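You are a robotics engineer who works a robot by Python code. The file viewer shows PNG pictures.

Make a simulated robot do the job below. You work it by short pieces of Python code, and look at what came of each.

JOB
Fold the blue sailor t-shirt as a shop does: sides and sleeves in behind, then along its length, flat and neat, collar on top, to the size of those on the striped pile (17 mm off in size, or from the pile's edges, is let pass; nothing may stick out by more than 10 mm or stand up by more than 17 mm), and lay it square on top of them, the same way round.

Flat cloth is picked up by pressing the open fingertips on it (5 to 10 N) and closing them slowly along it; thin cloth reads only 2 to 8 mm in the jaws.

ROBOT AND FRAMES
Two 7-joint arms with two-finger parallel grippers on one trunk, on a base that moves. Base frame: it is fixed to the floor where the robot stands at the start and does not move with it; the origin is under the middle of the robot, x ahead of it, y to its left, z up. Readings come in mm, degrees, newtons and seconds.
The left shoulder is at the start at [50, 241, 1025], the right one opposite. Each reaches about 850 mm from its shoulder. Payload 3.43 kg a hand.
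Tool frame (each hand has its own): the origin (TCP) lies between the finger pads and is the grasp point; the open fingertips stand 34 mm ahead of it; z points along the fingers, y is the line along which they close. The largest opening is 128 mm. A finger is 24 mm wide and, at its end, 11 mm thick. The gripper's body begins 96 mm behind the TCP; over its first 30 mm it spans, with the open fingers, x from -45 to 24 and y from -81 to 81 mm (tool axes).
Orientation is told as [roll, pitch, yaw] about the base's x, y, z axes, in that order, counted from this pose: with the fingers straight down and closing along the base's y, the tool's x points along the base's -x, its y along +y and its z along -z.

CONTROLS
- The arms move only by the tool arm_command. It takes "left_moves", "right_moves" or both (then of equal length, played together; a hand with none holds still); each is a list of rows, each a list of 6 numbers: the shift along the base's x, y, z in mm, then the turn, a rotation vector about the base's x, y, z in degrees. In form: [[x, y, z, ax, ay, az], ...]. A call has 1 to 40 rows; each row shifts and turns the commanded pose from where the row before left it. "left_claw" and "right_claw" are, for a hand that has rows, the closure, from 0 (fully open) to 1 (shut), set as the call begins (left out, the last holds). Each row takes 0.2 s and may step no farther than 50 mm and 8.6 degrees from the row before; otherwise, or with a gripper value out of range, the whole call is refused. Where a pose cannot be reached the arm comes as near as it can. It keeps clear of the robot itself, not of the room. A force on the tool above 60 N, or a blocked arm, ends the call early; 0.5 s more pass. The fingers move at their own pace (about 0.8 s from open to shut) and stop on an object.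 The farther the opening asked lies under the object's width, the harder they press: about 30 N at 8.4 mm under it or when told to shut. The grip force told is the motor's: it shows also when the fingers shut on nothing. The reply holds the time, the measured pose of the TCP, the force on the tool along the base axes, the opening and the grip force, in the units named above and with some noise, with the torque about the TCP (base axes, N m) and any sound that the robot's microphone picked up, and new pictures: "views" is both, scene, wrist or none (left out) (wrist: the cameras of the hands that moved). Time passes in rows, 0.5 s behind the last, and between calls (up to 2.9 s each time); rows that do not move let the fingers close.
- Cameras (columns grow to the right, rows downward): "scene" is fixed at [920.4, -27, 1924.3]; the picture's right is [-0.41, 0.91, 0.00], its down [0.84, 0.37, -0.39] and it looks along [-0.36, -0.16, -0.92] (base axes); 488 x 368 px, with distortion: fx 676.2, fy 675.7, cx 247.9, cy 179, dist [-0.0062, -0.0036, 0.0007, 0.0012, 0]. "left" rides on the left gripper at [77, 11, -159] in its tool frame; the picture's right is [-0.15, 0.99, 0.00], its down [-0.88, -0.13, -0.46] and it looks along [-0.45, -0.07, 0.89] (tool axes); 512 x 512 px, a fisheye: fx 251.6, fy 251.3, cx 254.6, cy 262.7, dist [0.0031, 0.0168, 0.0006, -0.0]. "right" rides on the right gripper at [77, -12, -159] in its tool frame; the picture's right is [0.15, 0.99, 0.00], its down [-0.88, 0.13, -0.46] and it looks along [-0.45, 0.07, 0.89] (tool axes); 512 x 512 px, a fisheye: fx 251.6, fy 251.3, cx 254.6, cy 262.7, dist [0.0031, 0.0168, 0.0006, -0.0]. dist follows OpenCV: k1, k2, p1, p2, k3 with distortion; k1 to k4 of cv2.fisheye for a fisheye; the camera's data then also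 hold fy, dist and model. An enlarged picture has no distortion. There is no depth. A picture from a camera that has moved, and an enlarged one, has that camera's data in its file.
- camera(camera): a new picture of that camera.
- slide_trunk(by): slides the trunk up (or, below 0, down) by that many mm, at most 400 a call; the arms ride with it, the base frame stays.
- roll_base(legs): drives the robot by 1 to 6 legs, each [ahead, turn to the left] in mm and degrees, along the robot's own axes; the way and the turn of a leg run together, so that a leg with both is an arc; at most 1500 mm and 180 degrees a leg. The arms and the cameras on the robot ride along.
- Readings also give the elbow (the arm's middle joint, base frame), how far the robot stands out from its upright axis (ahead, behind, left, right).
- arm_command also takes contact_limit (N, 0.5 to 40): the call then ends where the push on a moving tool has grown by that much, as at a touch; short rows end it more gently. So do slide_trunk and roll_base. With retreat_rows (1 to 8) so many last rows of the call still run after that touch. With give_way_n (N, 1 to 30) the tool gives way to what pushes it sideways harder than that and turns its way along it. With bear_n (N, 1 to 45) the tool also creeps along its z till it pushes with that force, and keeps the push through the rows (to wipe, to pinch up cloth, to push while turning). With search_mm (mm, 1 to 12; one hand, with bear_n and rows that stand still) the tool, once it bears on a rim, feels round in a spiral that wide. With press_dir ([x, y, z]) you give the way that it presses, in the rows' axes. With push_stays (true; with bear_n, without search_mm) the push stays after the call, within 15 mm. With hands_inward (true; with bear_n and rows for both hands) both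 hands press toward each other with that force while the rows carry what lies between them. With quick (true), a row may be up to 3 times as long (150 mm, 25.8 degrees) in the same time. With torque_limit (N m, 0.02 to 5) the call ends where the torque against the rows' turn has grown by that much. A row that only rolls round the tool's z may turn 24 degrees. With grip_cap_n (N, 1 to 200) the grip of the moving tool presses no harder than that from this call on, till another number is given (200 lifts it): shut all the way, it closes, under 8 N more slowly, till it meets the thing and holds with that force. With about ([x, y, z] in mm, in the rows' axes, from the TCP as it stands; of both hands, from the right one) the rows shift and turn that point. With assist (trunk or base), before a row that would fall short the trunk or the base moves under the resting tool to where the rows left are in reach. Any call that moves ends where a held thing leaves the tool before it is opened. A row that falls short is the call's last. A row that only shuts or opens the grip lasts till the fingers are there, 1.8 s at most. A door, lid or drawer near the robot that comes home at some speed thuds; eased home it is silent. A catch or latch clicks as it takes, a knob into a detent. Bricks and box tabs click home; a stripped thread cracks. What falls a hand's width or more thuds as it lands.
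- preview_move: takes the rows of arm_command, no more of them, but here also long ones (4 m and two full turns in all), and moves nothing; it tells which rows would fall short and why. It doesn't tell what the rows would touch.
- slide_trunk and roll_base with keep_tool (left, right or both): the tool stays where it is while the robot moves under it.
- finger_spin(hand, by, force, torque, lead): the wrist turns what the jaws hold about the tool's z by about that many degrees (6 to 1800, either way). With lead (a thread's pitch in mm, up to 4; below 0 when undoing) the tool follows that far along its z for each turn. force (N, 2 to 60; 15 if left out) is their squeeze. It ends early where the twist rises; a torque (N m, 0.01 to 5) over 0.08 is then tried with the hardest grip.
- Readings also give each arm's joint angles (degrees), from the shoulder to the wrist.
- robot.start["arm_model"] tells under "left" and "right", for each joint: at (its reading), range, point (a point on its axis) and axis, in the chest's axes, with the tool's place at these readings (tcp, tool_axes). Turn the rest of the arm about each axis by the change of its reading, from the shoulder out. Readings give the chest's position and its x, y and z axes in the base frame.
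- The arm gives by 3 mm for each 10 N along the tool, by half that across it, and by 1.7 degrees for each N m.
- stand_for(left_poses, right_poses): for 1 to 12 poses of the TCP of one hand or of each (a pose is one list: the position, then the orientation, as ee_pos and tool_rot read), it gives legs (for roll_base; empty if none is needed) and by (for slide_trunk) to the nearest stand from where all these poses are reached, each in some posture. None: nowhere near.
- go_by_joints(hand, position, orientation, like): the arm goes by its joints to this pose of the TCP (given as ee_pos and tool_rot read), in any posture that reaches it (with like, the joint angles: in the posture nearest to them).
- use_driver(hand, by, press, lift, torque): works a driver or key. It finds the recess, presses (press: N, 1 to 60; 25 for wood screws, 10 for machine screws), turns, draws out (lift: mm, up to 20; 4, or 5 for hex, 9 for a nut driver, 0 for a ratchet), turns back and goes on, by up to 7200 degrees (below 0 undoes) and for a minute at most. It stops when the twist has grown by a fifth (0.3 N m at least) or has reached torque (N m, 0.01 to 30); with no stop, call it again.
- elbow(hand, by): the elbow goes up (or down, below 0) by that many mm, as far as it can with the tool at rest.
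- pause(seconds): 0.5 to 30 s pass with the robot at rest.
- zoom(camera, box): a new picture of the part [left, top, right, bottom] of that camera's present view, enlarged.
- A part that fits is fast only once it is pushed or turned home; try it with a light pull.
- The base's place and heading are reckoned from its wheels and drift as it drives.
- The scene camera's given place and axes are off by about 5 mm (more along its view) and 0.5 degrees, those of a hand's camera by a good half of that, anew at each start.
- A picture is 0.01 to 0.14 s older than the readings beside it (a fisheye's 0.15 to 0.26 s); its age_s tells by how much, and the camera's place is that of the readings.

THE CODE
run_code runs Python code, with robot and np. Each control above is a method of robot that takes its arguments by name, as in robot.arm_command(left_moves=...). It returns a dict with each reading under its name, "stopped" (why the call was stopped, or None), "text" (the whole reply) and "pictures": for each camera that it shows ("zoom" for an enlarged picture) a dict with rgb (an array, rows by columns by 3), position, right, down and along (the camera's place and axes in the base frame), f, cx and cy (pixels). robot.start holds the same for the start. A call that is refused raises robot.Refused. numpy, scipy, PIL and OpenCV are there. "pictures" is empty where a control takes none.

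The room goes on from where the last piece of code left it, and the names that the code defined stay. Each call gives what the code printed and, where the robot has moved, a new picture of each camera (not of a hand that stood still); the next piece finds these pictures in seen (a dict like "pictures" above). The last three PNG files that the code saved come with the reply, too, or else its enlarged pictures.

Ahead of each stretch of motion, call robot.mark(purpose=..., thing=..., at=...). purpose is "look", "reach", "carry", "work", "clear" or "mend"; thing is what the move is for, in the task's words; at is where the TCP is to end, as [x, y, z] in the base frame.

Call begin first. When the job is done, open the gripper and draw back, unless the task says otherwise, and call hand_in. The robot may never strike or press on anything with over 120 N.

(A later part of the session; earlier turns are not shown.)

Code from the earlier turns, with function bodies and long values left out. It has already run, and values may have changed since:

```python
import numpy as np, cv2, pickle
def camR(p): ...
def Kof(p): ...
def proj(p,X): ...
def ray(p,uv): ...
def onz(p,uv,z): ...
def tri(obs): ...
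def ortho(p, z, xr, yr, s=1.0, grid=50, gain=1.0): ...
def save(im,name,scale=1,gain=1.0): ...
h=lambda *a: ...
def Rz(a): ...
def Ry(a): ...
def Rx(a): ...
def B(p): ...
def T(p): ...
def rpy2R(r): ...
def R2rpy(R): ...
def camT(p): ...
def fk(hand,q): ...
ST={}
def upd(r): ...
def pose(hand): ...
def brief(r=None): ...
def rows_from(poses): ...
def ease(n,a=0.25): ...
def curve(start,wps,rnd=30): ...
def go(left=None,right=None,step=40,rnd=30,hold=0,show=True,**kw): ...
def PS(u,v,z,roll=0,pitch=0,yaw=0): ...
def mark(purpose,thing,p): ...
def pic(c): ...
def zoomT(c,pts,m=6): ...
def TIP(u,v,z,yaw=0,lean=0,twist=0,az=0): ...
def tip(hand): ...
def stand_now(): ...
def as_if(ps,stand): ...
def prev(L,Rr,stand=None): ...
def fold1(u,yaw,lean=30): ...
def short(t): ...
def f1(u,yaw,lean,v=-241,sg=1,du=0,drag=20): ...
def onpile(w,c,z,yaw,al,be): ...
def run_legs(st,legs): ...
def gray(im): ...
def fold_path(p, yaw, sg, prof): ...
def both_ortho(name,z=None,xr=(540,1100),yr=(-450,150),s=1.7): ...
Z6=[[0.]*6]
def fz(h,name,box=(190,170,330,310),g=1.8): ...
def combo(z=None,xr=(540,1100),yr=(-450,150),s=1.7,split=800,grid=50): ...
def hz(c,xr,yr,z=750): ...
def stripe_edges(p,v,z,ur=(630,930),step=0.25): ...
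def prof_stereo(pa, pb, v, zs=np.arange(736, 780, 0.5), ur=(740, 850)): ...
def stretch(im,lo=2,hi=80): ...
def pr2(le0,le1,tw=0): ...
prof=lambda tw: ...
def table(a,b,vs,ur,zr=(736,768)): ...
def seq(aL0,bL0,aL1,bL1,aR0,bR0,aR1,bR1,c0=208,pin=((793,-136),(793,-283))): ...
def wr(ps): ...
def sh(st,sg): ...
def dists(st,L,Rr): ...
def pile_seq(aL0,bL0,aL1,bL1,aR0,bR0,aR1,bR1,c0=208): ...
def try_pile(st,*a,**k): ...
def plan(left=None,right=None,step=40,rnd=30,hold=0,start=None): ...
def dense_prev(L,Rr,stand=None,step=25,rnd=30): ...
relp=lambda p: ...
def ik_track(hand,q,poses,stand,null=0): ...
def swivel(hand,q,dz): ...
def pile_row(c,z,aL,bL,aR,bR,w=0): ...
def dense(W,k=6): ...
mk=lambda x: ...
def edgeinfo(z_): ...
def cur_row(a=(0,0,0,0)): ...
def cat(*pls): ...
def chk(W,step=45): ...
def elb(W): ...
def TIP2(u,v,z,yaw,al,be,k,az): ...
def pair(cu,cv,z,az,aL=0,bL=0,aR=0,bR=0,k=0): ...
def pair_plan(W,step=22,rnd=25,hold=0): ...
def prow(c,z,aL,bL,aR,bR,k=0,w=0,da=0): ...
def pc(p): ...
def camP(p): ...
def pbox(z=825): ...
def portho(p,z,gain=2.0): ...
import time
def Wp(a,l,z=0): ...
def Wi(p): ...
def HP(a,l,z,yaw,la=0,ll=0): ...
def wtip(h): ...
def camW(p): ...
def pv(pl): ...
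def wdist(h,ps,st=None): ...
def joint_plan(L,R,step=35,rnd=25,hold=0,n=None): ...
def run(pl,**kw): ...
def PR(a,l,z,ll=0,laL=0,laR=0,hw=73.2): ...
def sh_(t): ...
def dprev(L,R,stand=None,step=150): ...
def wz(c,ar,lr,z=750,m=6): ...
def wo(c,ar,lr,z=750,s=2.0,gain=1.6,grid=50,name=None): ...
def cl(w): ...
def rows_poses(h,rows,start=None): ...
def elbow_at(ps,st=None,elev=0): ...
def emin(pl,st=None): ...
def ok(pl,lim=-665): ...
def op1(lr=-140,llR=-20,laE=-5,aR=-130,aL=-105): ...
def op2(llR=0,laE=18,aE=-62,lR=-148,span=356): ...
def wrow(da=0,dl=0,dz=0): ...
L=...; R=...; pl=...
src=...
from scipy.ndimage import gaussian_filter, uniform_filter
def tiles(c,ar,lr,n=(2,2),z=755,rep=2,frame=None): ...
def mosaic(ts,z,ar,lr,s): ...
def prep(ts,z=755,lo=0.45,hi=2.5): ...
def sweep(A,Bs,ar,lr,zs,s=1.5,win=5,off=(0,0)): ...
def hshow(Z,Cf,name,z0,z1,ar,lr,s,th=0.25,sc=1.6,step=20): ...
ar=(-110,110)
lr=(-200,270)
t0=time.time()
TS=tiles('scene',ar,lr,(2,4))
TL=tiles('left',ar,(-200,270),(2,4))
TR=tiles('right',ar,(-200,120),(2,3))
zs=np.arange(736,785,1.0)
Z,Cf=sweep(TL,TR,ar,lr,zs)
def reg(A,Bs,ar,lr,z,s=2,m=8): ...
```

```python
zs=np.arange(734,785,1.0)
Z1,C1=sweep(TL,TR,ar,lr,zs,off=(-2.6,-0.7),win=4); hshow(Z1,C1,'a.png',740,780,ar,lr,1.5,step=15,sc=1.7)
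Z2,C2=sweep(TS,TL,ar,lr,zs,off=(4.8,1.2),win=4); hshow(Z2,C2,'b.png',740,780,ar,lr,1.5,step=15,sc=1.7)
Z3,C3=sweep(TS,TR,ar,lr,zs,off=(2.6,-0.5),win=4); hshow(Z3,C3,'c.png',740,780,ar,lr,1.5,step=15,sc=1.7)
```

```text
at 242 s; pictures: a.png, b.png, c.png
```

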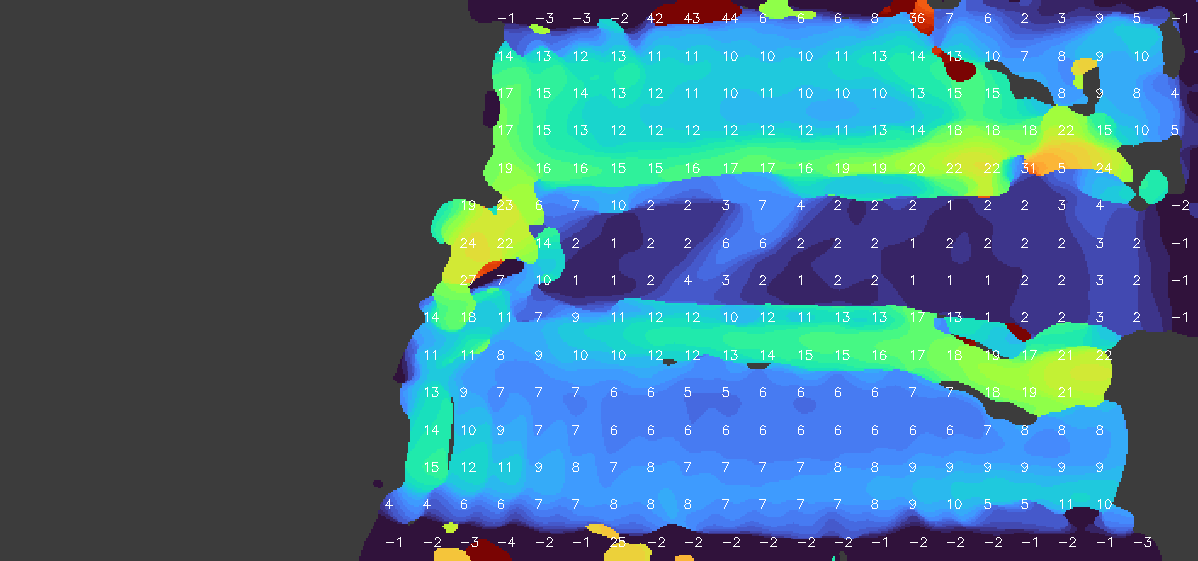

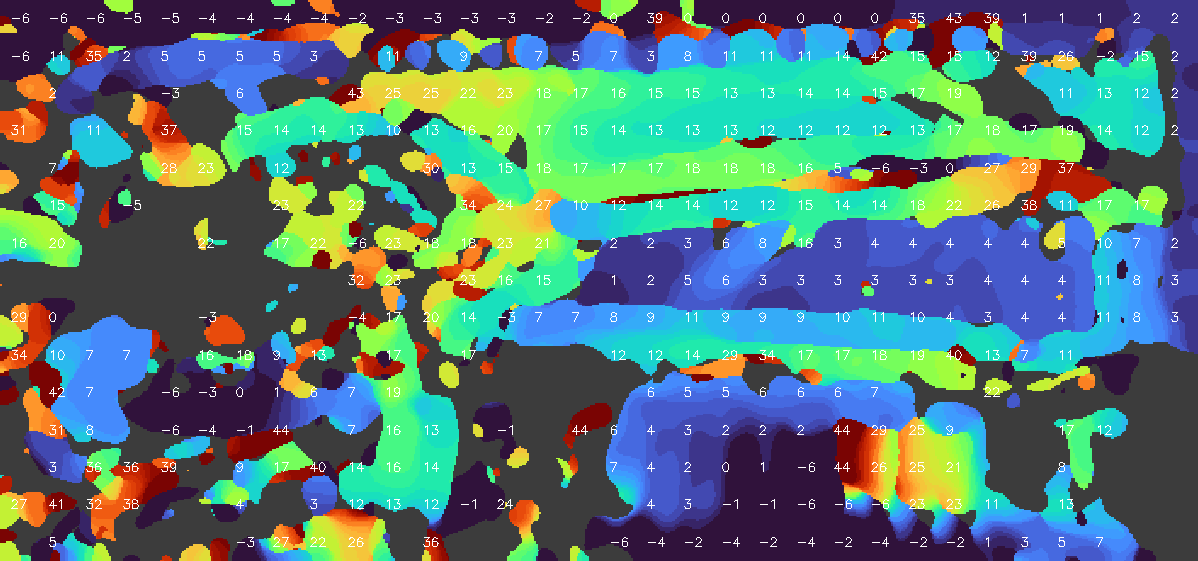

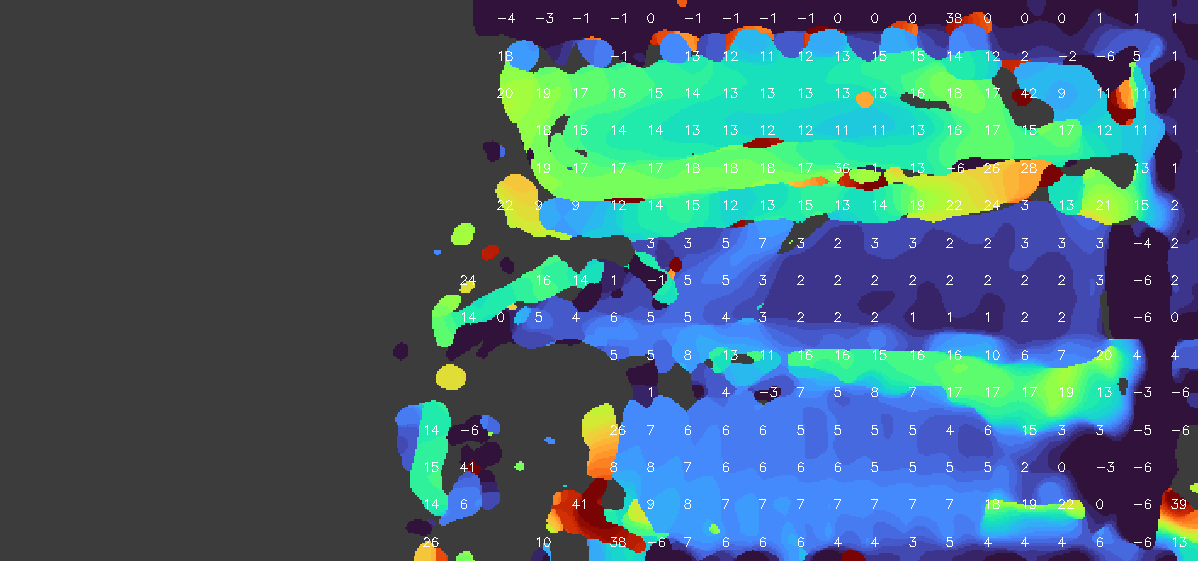

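```python
R=[HP(40,-146,800,-92),HP(45,-141,775,-90),HP(45,-141,753,-90)]
pl=joint_plan(None,R,step=25,rnd=15)
if ok(pl):
    mark('reach','side seam of the blue sailor t-shirt',R[-1][0])
    r=run(pl,right_claw=cl(38))
    pr_,_=wo('right',(-20,120),(-200,-40),755,4.5,name='a.png',gain=2.4)
    mark('work','side seam of the blue sailor t-shirt',HP(16,-141,753,-90)[0])
    r=upd(robot.arm_command(right_moves=[wrow(-1.5)]*4+Z6*2,right_claw=1,grip_cap_n=7)); brief(r)
    pr_,_=wo('right',(-110,120),(-220,100),750,2.6,name='c.png',gain=2.2)
```

```text
rows 6 | every row is in reach | right elbow v -642
l uvz [ 644.8 -116.3  874. ] rpy [-1.000e-01  0.000e+00  1.149e+02] F [-2.   0.4  0.6] w 24.5 gf 0.1 elb [ 528.  160. 1092.] q [  48.   52.  -70.  130. -118.   95.    5.]
r uvz [ 780.1 -328.6  786.6] rpy [  0.2  -0.1 -75. ] F [-0.3 -1.   0. ] w 37.8 gf 0.1 elb [ 691. -593. 1136.] q [  74.   12. -106.   80. -103.   69.  -29.]
base [ 333.4 -322.6] 2.3 chest z 1223.7 out [510.0, 280.0, 540.0, 350.0] t 244.0
tips W [-30.3 100.  840. ] [  45.5 -140.2  752.6]
l uvz [ 644.8 -116.3  874. ] rpy [-1.000e-01  0.000e+00  1.149e+02] F [-2.1  0.3  0.6] w 24.5 gf 0.1 elb [ 528.  160. 1092.] q [  48.   52.  -70.  130. -118.   95.    5.]
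r uvz [ 774.2 -331.   786.6] rpy [  0.3  -0.1 -75. ] F [ 0.5 -1.  -0.2] w 19.8 gf 0.0 elb [ 691. -597. 1136.] q [  74.   12. -107.   82. -104.   69.  -28.]
base [ 333.4 -322.5] 2.3 chest z 1223.7 out [500.0, 280.0, 540.0, 360.0] t 245.6
at 246 s; pictures: scene, right, a.png, c.png
```

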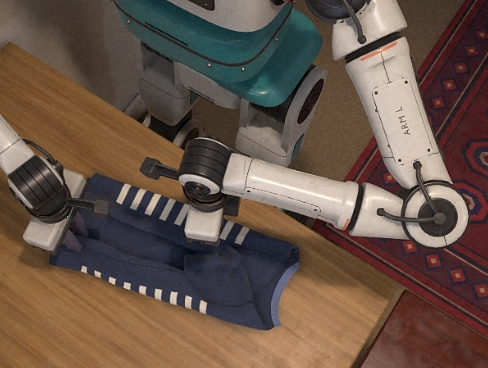

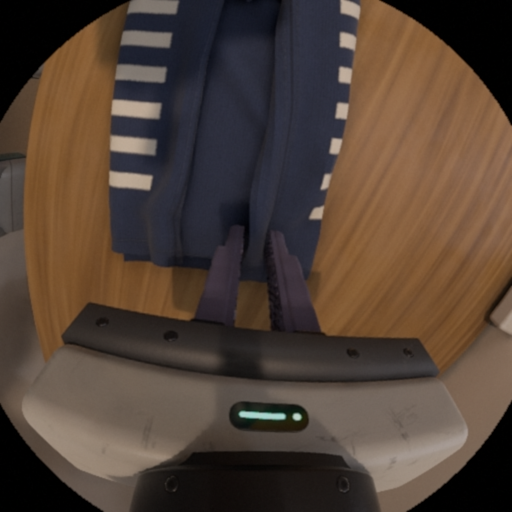

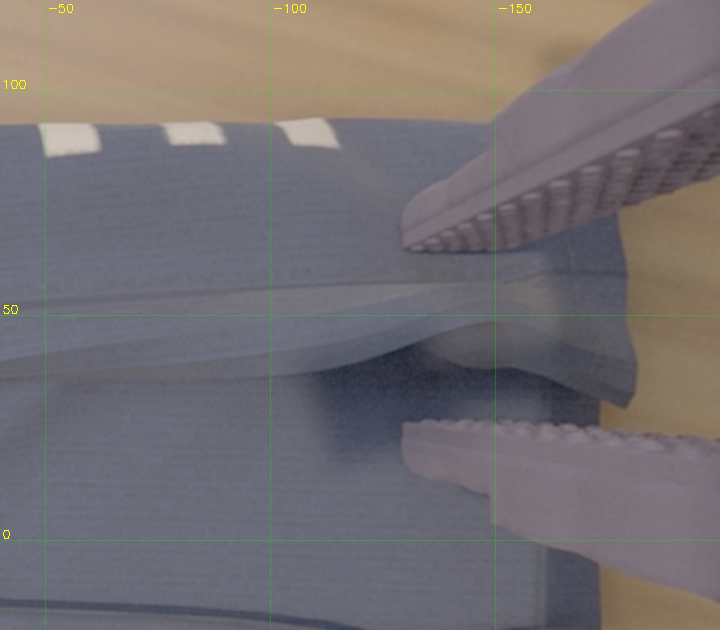

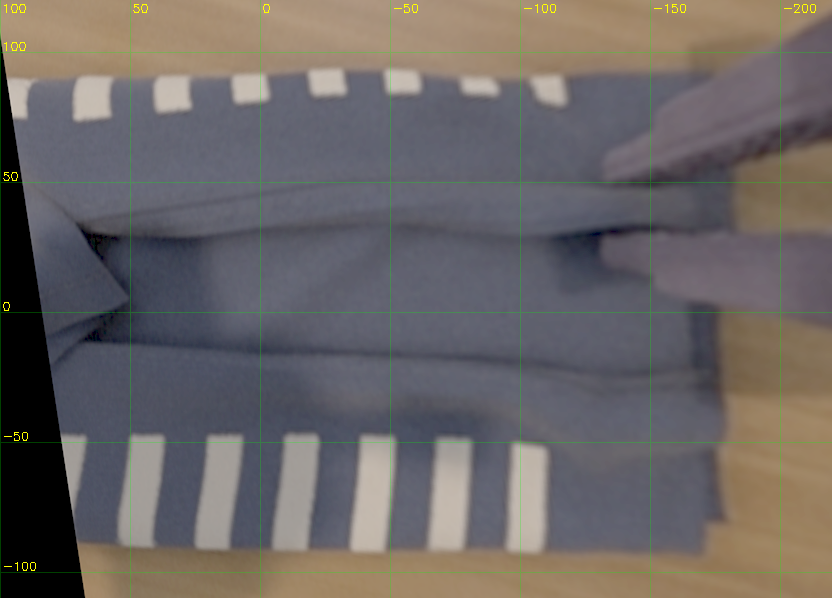

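```python
r=upd(robot.arm_command(right_moves=Z6*3,right_claw=1,grip_cap_n=12)); brief(r)
if ST['right_gripper_width']<8:
    pl=joint_plan(None,[HP(30,-141,756,-90,3),HP(21,-141,756,-90,6)],step=6,rnd=5)
    if ok(pl): r=run(pl)
pr_,_=wo('right',(-110,120),(-220,100),750,2.6,name='c.png',gain=2.2)
ps_,_=wo('scene',(-130,140),(-220,300),748,1.8,name='a.png')
```

```text
l uvz [ 644.8 -116.3  874. ] rpy [-1.000e-01  0.000e+00  1.149e+02] F [-2.   0.4  0.6] w 24.5 gf 0.1 elb [ 528.  160. 1092.] q [  48.   52.  -70.  130. -118.   95.    5.]
r uvz [ 774.3 -331.   786.6] rpy [  0.2  -0.1 -75. ] F [ 0.3 -0.8  0.1] w 2.5 gf 30.2 elb [ 691. -597. 1136.] q [  74.   12. -107.   82. -104.   69.  -28.]
base [ 333.4 -322.5] 2.3 chest z 1223.7 out [500.0, 280.0, 540.0, 360.0] t 246.5
rows 6 | every row is in reach | right elbow v -623
l uvz [ 644.8 -116.2  874. ] rpy [-1.000e-01  0.000e+00  1.149e+02] F [-2.   0.5  0.6] w 24.5 gf 0.1 elb [ 527.  160. 1092.] q [  48.   52.  -70.  130. -118.   95.    5.]
r uvz [ 753.4 -336.3  789.9] rpy [  6.   -0.3 -75. ] F [ 1.7  0.7 -1.6] w 2.8 gf 12.3 elb [ 689. -617. 1140.] q [  75.   16. -109.   94. -113.   67.  -17.]
base [ 333.4 -322.6] 2.3 chest z 1223.7 out [470.0, 280.0, 540.0, 370.0] t 248.0
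tips W [-30.3 100.1 840. ] [  21.2 -140.8  756.1]
at 248 s; pictures: scene, right, c.png, a.png
```

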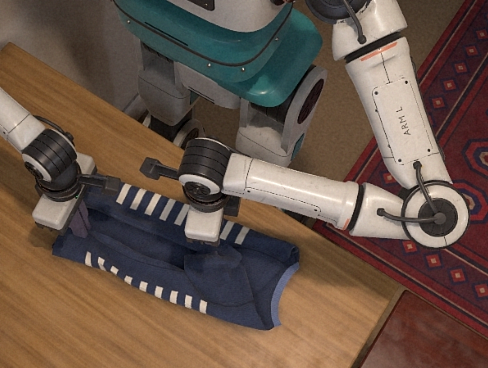

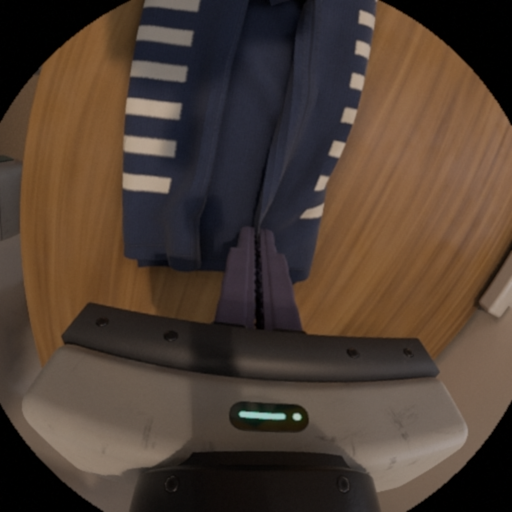

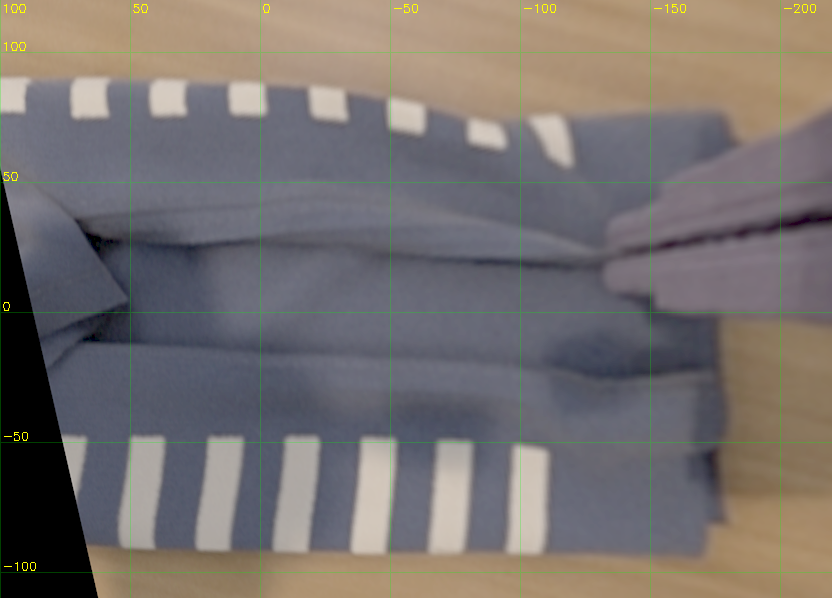

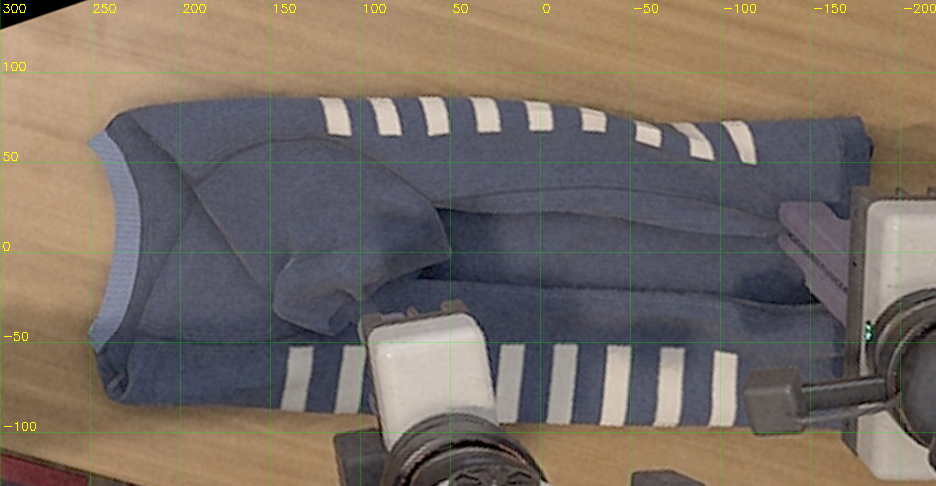

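```python
mark('clear','blue sailor t-shirt',HP(0,-150,815,-110)[0])
upd(robot.arm_command(right_moves=[wrow(-4,0,1)],right_claw=cl(20),grip_cap_n=25))
pl=joint_plan(None,[HP(10,-141,775,-90,4),HP(0,-145,815,-105,0)],step=25,rnd=15)
if ok(pl): r=run(pl)
pr_,_=wo('right',(-110,120),(-220,100),748,2.6,name='c.png',gain=2.2)
ps_,_=wo('scene',(-130,140),(-220,300),748,1.8,name='a.png')
z=camT(robot.zoom(camera='scene',box=[150,90,350,250])['pictures']['zoom']); save(z['rgb'],'b.png',scale=2,gain=1.8)
```

```text
rows 5 | every row is in reach | right elbow v -634
l uvz [ 644.8 -116.3  874. ] rpy [-1.000e-01  0.000e+00  1.149e+02] F [-2.   0.4  0.6] w 24.5 gf 0.1 elb [ 527.  160. 1092.] q [  48.   52.  -70.  130. -118.   95.    5.]
r uvz [ 738.5 -345.   848.9] rpy [  0.1   0.2 -90. ] F [-0.8 -0.5 -2.2] w 19.8 gf 0.1 elb [ 692. -632. 1164.] q [  79.   19. -103.   99. -103.   75.   -5.]
base [ 333.4 -322.5] 2.3 chest z 1223.7 out [470.0, 280.0, 540.0, 380.0] t 250.5
tips W [-30.3 100.  840. ] [   1.1 -145.1  814.9]
at 250 s; pictures: scene, right, c.png, a.png, b.png
```

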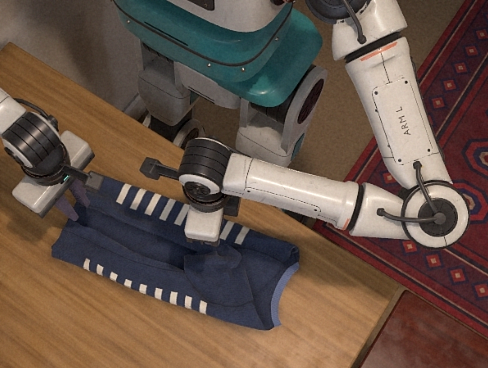

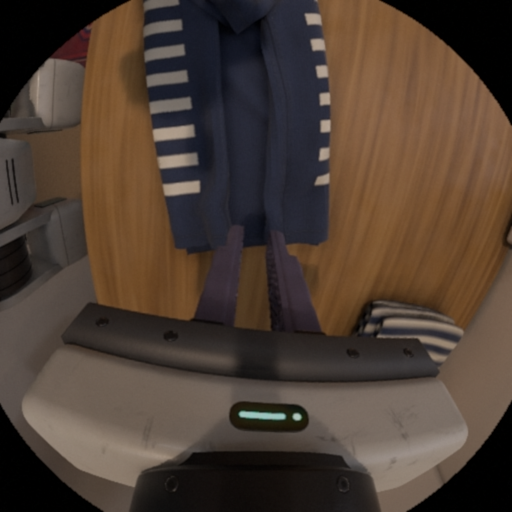

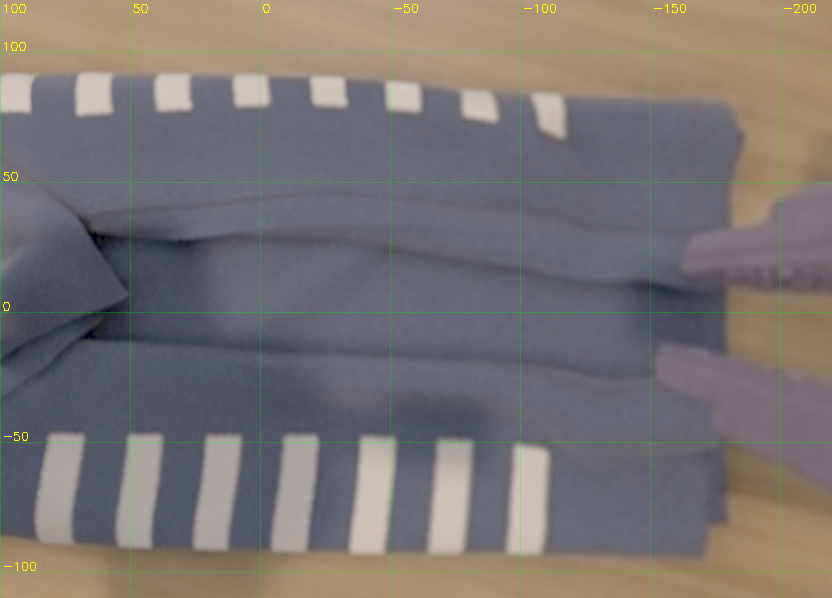

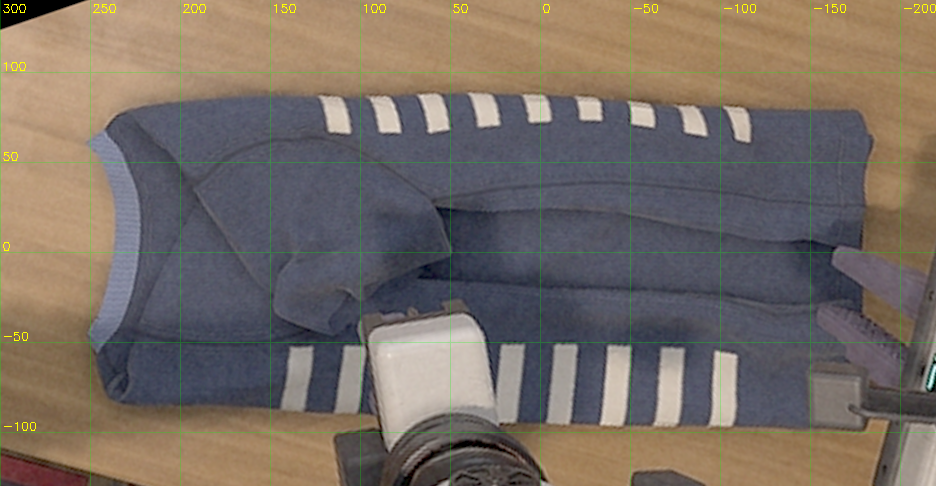

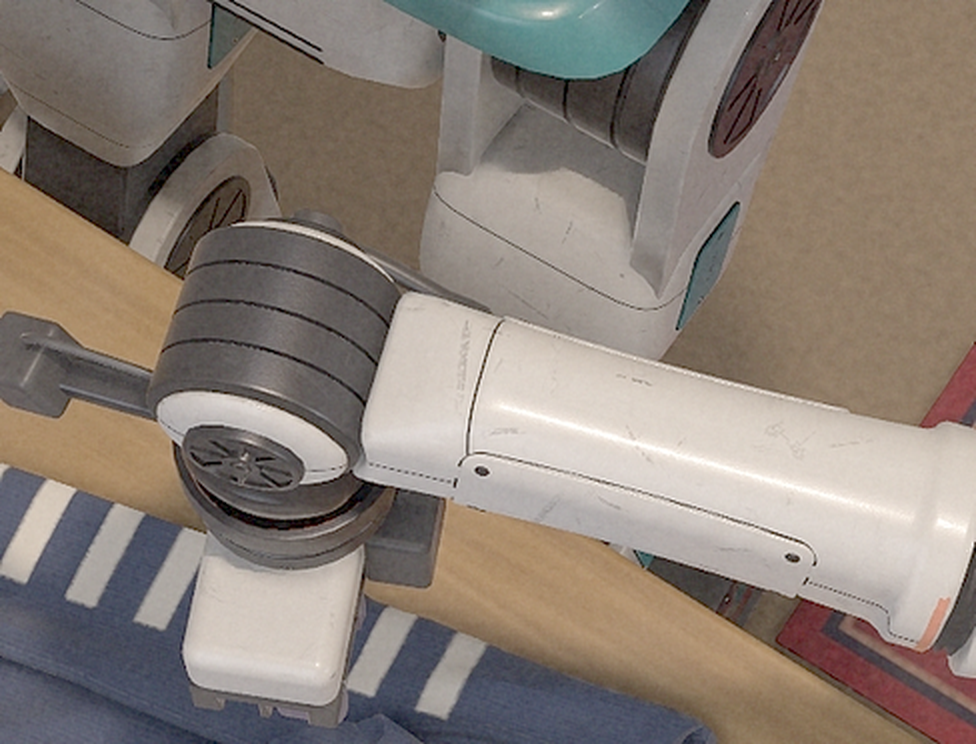

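```python
def P4(l,z,ll=0,ac=-6,hw=67): return HP(ac+hw,l,z,-180,0,ll),HP(ac-hw,l,z,-180,0,ll)
def seqprev(S,st):
    # lead-in that is reachable in the robot's own frame, then the poses as if standing at st
    st0=stand_now(); lead=[(HP(60,-40,880,-200),HP(-73,-110,860,-160)),P4(-80,880)]
    Lw=[x[0] for x in lead]+[as_if(x[0],st) for x in S]; Rw=[x[1] for x in lead]+[as_if(x[1],st) for x in S]
    t=robot.preview_move(left_moves=rows_from([pose('left')]+Lw),right_moves=rows_from([pose('right')]+Rw))['text']
    return t[:200]
print('start',seqprev([P4(-168,800,4),P4(-168,744,4),P4(-142,811),P4(-101,876),P4(-36,917),P4(0,926),P4(25,928)],stand_now()))
for u0 in(312,280):
  for cz in(1223,1120):
    for h_ in(22,26,30,34,38):
        print(u0,cz,h_,seqprev([P4(86,917,0,-2),P4(20,925,0,-4),P4(-20,920,0,-5),P4(86,917,0,-2),P4(151,876,0,0),P4(200,780,0,2),P4(200,780,-12,2),P4(235,780,-12,2)],(u0,-322,h_,cz)).replace('would fall short','').replace('the arm would meet',''))
```

```text
start every row is in reach
312 1223 22 left hand : row 8 (row 8:  the other arm; short by 6.0 mm and 0.0 degrees; another posture of the arm reaches the last pose; with assist the robot looks for a place f
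312 1223 26 right hand : row 9, 10 (row 9:  the robot's body; short by 6.0 mm and 10.0 degrees; no clear posture reaches the last pose from here; with assist the robot looks for 
312 1223 30 right hand : row 9, 10 (row 9:  the robot's body; short by 3.0 mm and 5.0 degrees; no clear posture reaches the last pose from here; it does with the tool turned by [
312 1223 34 left hand : row 5 (row 5:  the robot's body; short by 10.0 mm and 0.0 degrees; another posture of the arm reaches the last pose; with assist the robot looks for a pla
312 1223 38 left hand : row 4, 5, 6 (row 4:  the robot's body; short by 6.0 mm and 0.0 degrees; another posture of the arm reaches the last pose; with assist the robot looks for 
312 1120 22 right hand : row 9, 10 (row 9:  the robot's body; short by 7.0 mm and 12.0 degrees; no clear posture reaches the last pose from here; with assist the robot looks for 
312 1120 26 right hand : row 9, 10 (row 9:  the robot's body; short by 4.0 mm and 7.0 degrees; no clear posture reaches the last pose from here; it does with the tool turned by [
312 1120 30 right hand : row 3, 10 (row 3:  the other arm; short by 86.0 mm and 17.0 degrees; no clear posture reaches the last pose from here; it does with the tool turned by [1
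312 1120 34 left hand : row 5 (row 5:  the robot's body; short by 8.0 mm and 0.0 degrees; another posture of the arm reaches the last pose; with assist the robot looks for a plac
312 1120 38 left hand : row 5, 6 (row 5:  the robot's body; short by 43.0 mm and 0.0 degrees; another posture of the arm reaches the last pose; with assist the robot looks for a 
280 1223 22 right hand : row 8, 9, 10 (row 8:  the robot's body; short by 10.0 mm and 0.0 degrees; no clear posture reaches the last pose from here; with assist the robot looks f
280 1223 26 right hand : row 9, 10 (row 9:  the robot's body; short by 5.0 mm and 8.0 degrees; no clear posture reaches the last pose from here; it does with the tool turned by [
280 1223 30 left hand : row 5 (row 5:  the robot's body; short by 10.0 mm and 0.0 degrees; another posture of the arm reaches the last pose; with assist the robot looks for a pla
280 1223 34 left hand : row 4, 5, 6 (row 4:  the robot's body; short by 7.0 mm and 0.0 degrees; another posture of the arm reaches the last pose; with assist the robot looks for 
280 1223 38 left hand : row 4, 5, 6 (row 4:  the robot's body; short by 47.0 mm and 0.0 degrees; another posture of the arm reaches the last pose; with assist the robot looks for
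280 1120 22 right hand : row 9, 10 (row 9:  the robot's body; short by 6.0 mm and 10.0 degrees; no clear posture reaches the last pose from here; it does with the tool turned by 
280 1120 26 right hand : row 9, 10 (row 9:  the robot's body; short by 3.0 mm and 5.0 degrees; no clear posture reaches the last pose from here; it does with the tool turned by [
280 1120 30 left hand : row 5 (row 5:  the robot's body; short by 10.0 mm and 0.0 degrees; another posture of the arm reaches the last pose; with assist the robot looks for a pla
280 1120 34 left hand : row 4, 5, 6 (row 4:  the robot's body; short by 7.0 mm and 0.0 degrees; another posture of the arm reaches the last pose; with assist the robot looks for 
280 1120 38 left hand : row 4, 5, 6 (row 4:  the robot's body; short by 49.0 mm and 0.0 degrees; another posture of the arm reaches the last pose; with assist the robot looks for
at 250 s; pictures: scene
```

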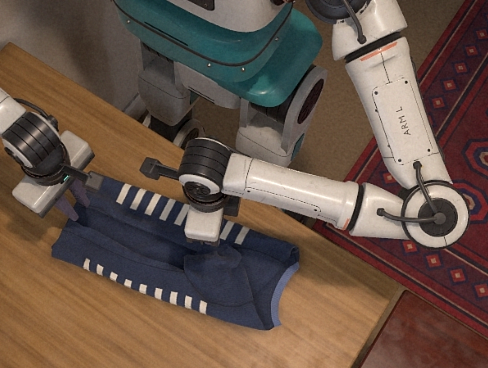

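```python
mark('reach','hem corners of the blue sailor t-shirt',HP(-73,-165,744,-180)[0])
r=upd(robot.elbow(hand='right',by=170)); brief(r)
L=[HP(20,20,850,-235),HP(62,-90,835,-195),HP(61,-150,812,-180)]
R=[HP(-40,-150,818,-135),HP(-70,-152,816,-170),HP(-73,-152,812,-180)]
pl=joint_plan(L,R,step=38,rnd=25); ok(pl)
ps=rows_poses('right',pl['right_moves'])+[HP(-73,-165,744,-180,0,4.5)]
out=ik_track('right',np.array(ST['right_joint angles'],float),ps,stand_now())
print([np.round(o[1]) for o in out] if len(out)==len(ps) else out)
print([ (round(elbow_at(ps[-1],None,e)[1])) for e in(0,20,30,40,50,60)])
```

```text
l uvz [ 644.9 -116.6  874. ] rpy [-1.000e-01  0.000e+00  1.149e+02] F [-1.9  0.1  0.7] w 24.5 gf 0.2 elb [ 528.  160. 1093.] q [  48.   52.  -70.  130. -118.   95.    5.]
r uvz [ 738.6 -345.7  848.6] rpy [  0.2   0.2 -89.9] F [ 0.5  0.6 -2.2] w 19.8 gf 0.1 elb [ 687. -520. 1325.] q [ 112.   -3. -145.   99.  -64.   35.  -10.]
base [ 333.4 -322.6] 2.3 chest z 1224.1 out [470.0, 280.0, 540.0, 300.0] t 252.1
rows 14 | every row is in reach | right elbow v -664
[array([ 684., -520., 1326.]), array([ 681., -516., 1331.]), array([ 679., -513., 1337.]), array([ 677., -514., 1340.]), array([ 676., -515., 1343.]), array([ 676., -516., 1345.]), array([ 675., -516., 1346.]), array([ 675., -516., 1347.]), array([ 675., -517., 1347.]), array([ 674., -517., 1348.]), array([ 675., -517., 1348.]), array([ 675., -517., 1346.]), array([ 676., -517., 1345.]), array([ 675., -516., 1345.]), array([ 701., -568., 1264.])]
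[-686, -652, -627, -598, -565, -529]
at 252 s; pictures: scene
```

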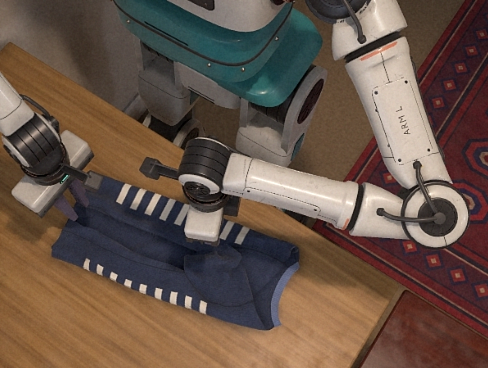

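```python
r=run(pl,left_claw=cl(35),right_claw=cl(35))
pl_,_=wo('left',(-30,120),(-220,-70),746,4.5,name='b.png',gain=2.0)
pr_,_=wo('right',(-120,100),(-220,-70),746,4,name='c.png',gain=2.2)
```

```text
l uvz [ 798.  -333.5  845.7] rpy [  -0.2    0.  -165. ] F [-1.1  1.2  0.4] w 34.5 gf 0.1 elb [ 635.  -84. 1050.] q [  54.    1.  -66.   74. -131.   99.   75.]
r uvz [ 667.8 -370.1  845.9] rpy [ 1.000e-01  0.000e+00 -1.652e+02] F [ 1.8 -0.7 -1.3] w 34.8 gf 0.1 elb [ 700. -611. 1259.] q [  99.   14. -128.  115.  -98.   54.   88.]
base [ 333.4 -322.5] 2.3 chest z 1224.3 out [560.0, 280.0, 300.0, 370.0] t 255.5
tips W [  61.4 -149.3  811.7] [ -73.9 -151.2  811.9]
at 255 s; pictures: scene, right, left, b.png, c.png
```

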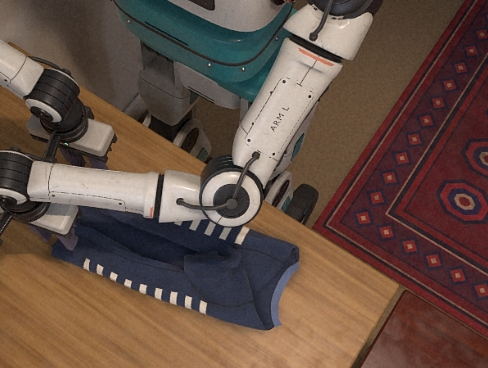

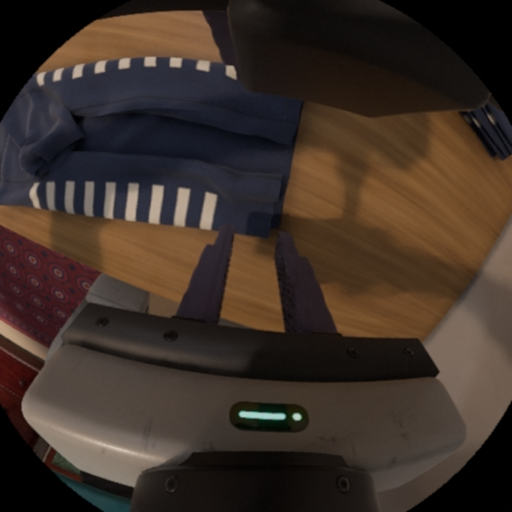

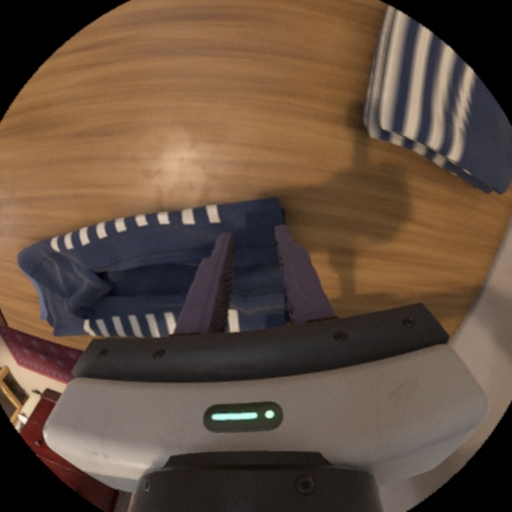

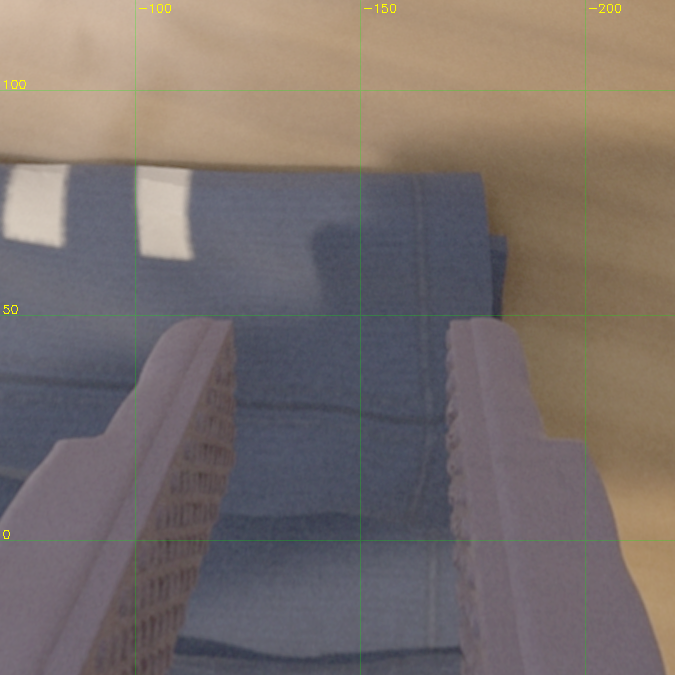

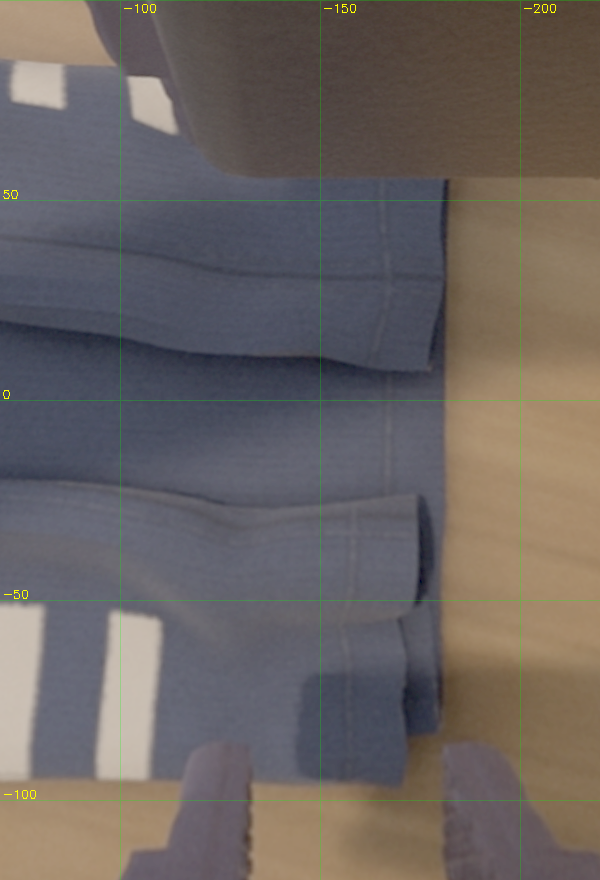

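```python
L=[HP(61,-165,778,-180,0,3),HP(61,-167.5,751,-180,0,4.5)]
R=[HP(-73,-163,778,-180,0,3),HP(-73,-165,751,-180,0,4.5)]
pl=joint_plan(L,R,step=22,rnd=12)
if ok(pl,-695):
    r=run(pl,left_claw=cl(38.5),right_claw=cl(38.5))
    if not r['stopped']:
        r=upd(robot.arm_command(left_moves=Z6*6,right_moves=Z6*6,bear_n=7)); brief(r); print(wtip('left').round(1),wtip('right').round(1))
        pl_,_=wo('left',(-30,120),(-220,-70),744,4.5,name='b.png',gain=2.0)
        pr_,_=wo('right',(-120,100),(-220,-70),744,4,name='c.png',gain=2.2)
```

```text
rows 4 | every row is in reach | right elbow v -687
l uvz [ 802.8 -353.6  784.9] rpy [  -4.5    0.  -165. ] F [-0.9  2.1  1.7] w 38.5 gf 0.0 elb [ 629. -132. 1049.] q [  53.   -8.  -71.   56. -135.   91.   71.]
r uvz [ 673.6 -385.7  784.8] rpy [  -4.8   -0.2 -164.7] F [-0.3 -0.4 -1.4] w 38.8 gf 0.0 elb [ 691. -650. 1193.] q [  86.   22. -127.  110. -108.   51.   81.]
base [ 333.4 -322.5] 2.3 chest z 1224.4 out [570.0, 280.0, 300.0, 410.0] t 256.7
tips W [  60.8 -167.5  751. ] [ -72.4 -164.9  750.9]
l uvz [ 802.5 -352.9  777.3] rpy [-4.40e+00  1.00e-01 -1.65e+02] F [-0.1  1.3  2. ] w 38.5 gf 0.1 elb [ 627. -132. 1047.] q [  53.   -8.  -71.   54. -135.   90.   71.]
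r uvz [ 673.5 -384.9  776.4] rpy [  -4.5    0.  -164.7] F [-0.4 -1.5  9.4] w 38.8 gf 0.8 elb [ 691. -647. 1187.] q [  85.   21. -127.  109. -109.   51.   82.]
base [ 333.4 -322.6] 2.3 chest z 1224.4 out [570.0, 280.0, 300.0, 410.0] t 258.2
[  60.8 -166.8  743.4] [ -72.2 -164.3  742.5]
at 258 s; pictures: scene, right, left, b.png, c.png
```

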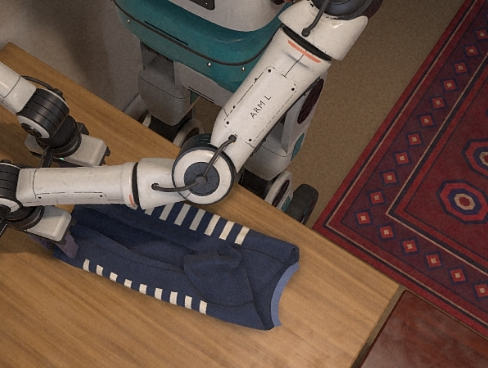

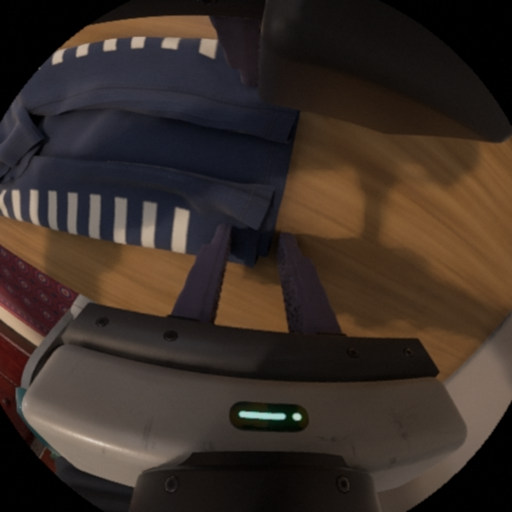

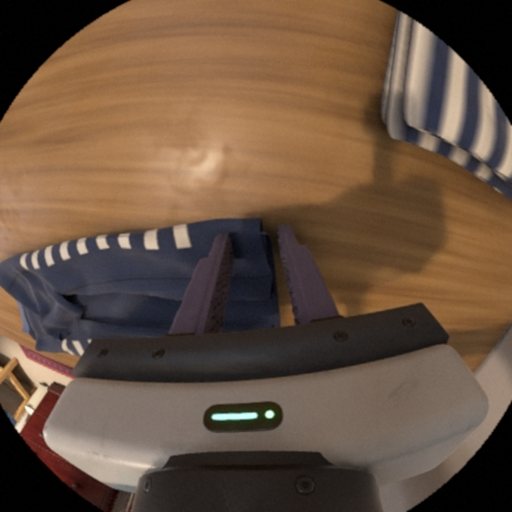

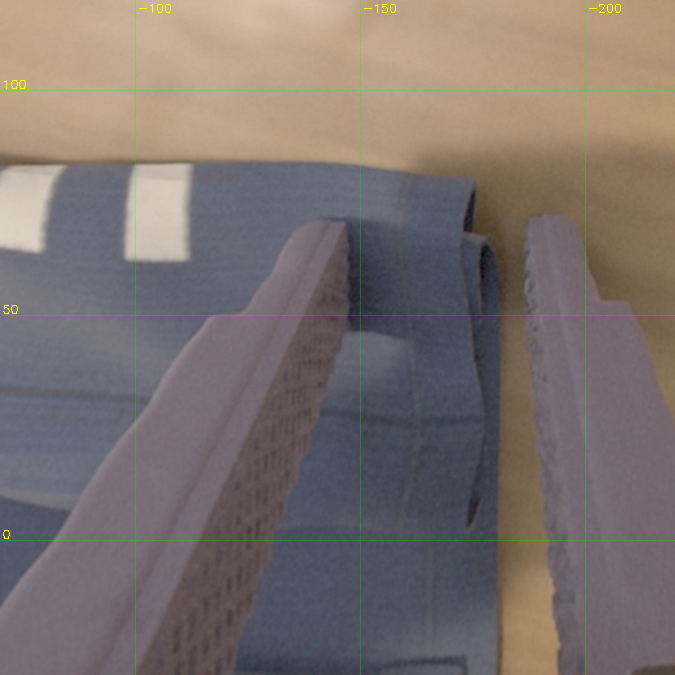

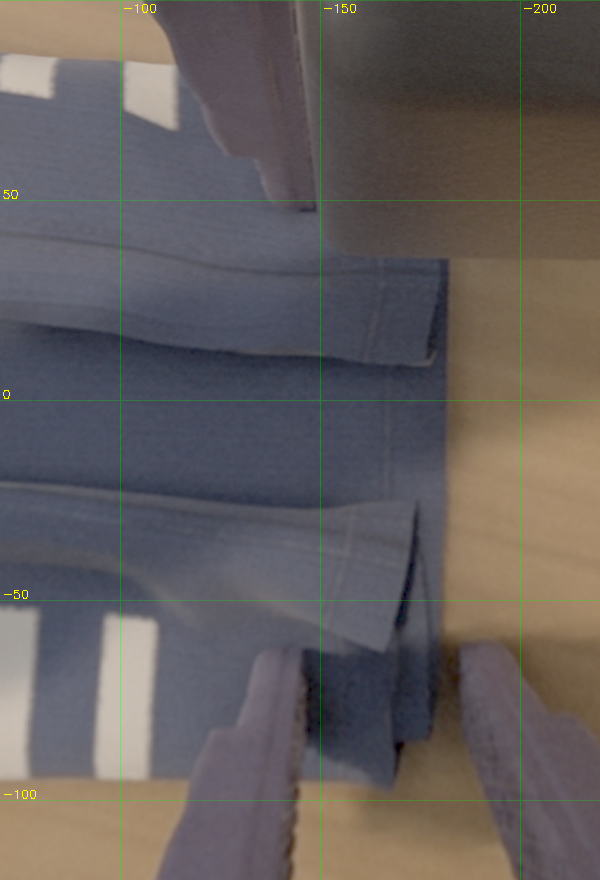

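```python
mark('work','hem corners of the blue sailor t-shirt',pose('left')[0])
rows=Z6*2+[wrow(0,0.6)]*10+Z6*3
r=upd(robot.arm_command(left_moves=rows,right_moves=rows,bear_n=7,left_claw=1,right_claw=1,grip_cap_n=7)); brief(r); print(wtip('left').round(1),wtip('right').round(1))
pl_,_=wo('left',(-30,120),(-220,-70),748,4.5,name='b.png',gain=2.0)
pr_,_=wo('right',(-120,100),(-220,-70),748,4,name='c.png',gain=2.2)
```

```text
l uvz [ 801.1 -348.4  777.4] rpy [  -4.3    0.2 -165.3] F [-0.1 -2.2  5.4] w 6.0 gf 5.1 elb [ 627. -126. 1045.] q [  53.   -7.  -71.   56. -135.   90.   71.]
r uvz [ 672.1 -379.   777. ] rpy [  -5.     0.3 -164.7] F [ 0.3 -3.   6.3] w 9.0 gf 4.0 elb [ 692. -645. 1184.] q [  84.   21. -126.  109. -109.   51.   82.]
base [ 333.4 -322.5] 2.3 chest z 1224.3 out [560.0, 280.0, 300.0, 400.0] t 264.1
[  60.7 -162.1  743.5] [ -71.9 -157.9  743.1]
at 264 s; pictures: scene, right, left, b.png, c.png
```

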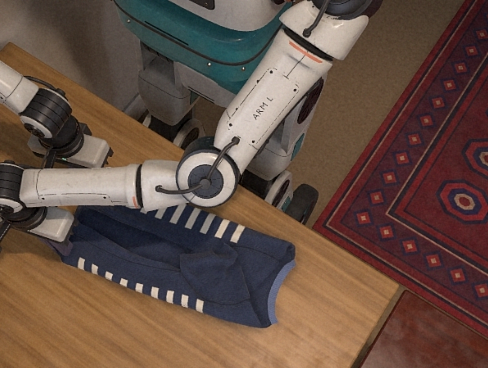

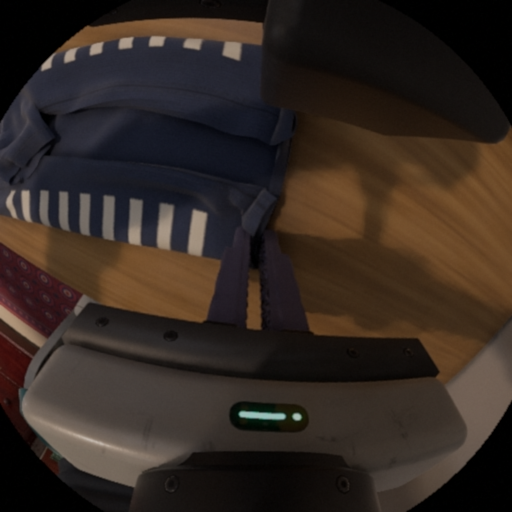

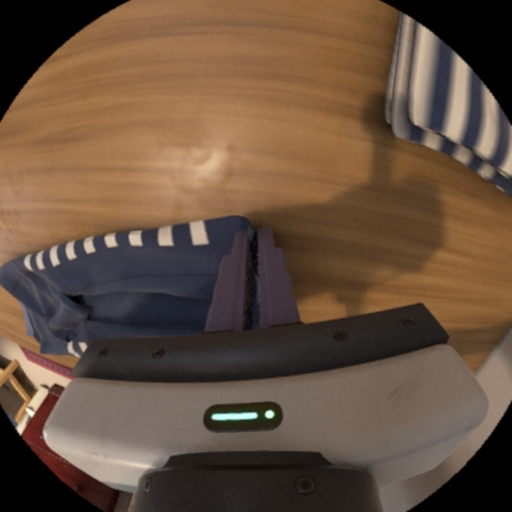

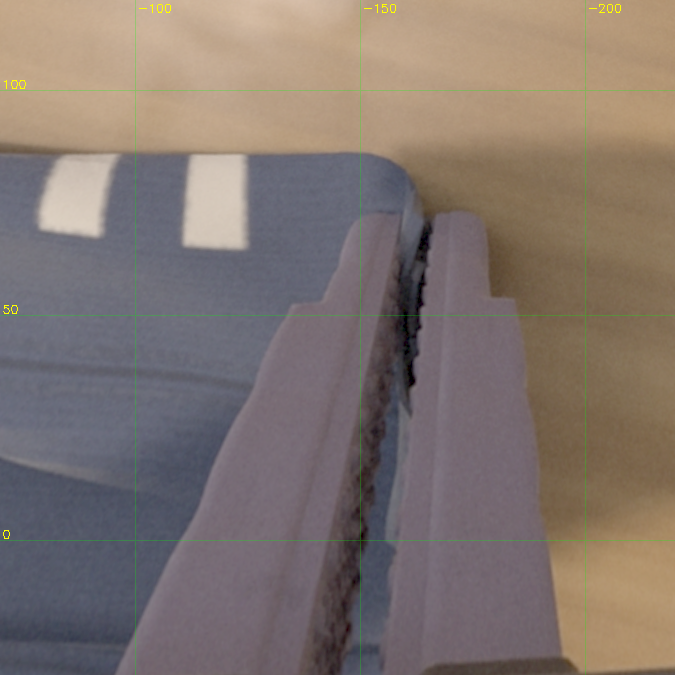

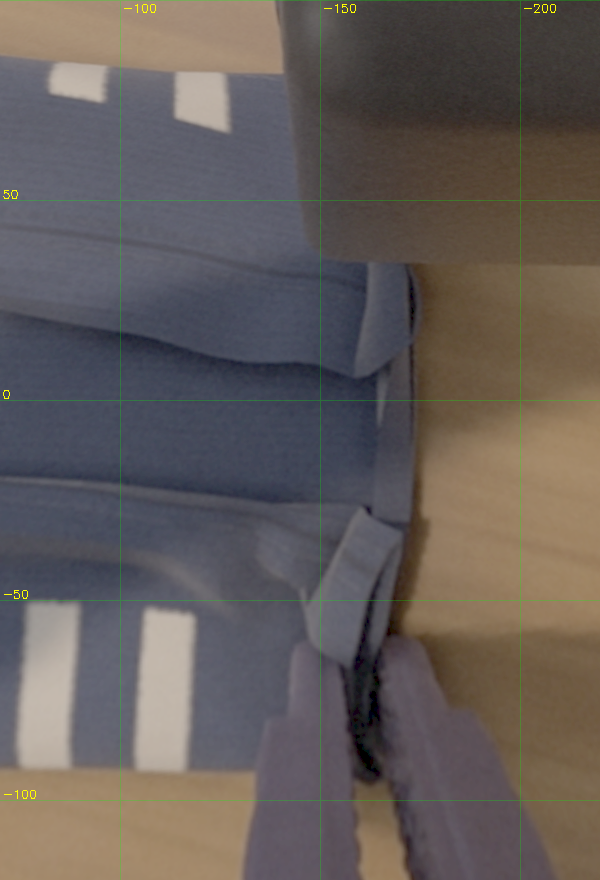

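```python
ps_,_=wo('scene',(-130,140),(-220,300),745,1.8,name='a.png')
S=[P4(-154,770,3,-5.6,66.3),P4(-137,812,2,-5.6,66.3),P4(-100,868,0,-5.5,66.3),P4(-42,908,0,-5,66.3),P4(20,920,0,-4,66.3)]
pl=joint_plan([x[0] for x in S],[x[1] for x in S],step=22,rnd=20)
if ok(pl,-690):
    mark('work','length fold of the blue sailor t-shirt',P4(186,780)[0][0])
    r=run(pl,grip_cap_n=25)
```

```text
rows 16 | every row is in reach | right elbow v -680
l uvz [ 754.2 -168.   950.8] rpy [-3.000e-01 -1.000e-01 -1.647e+02] F [-1.5  1.6  0.5] w 4.0 gf 23.5 elb [ 621.   95. 1136.] q [  69.   35.  -72.  108. -104.  101.   82.]
r uvz [ 624.9 -203.6  949.2] rpy [ 2.000e-01 -1.000e-01 -1.652e+02] F [ 0.4 -1.6 -2.4] w 4.0 gf 30.8 elb [ 694. -484. 1268.] q [  99.   -9. -104.   99.  -83.   74.   93.]
base [ 333.4 -322.5] 2.3 chest z 1223.8 out [520.0, 280.0, 470.0, 300.0] t 267.8
tips W [ 61.9  21.9 916.8] [-72.2  20.7 915.2]
at 268 s; pictures: scene, right, left, a.png
```

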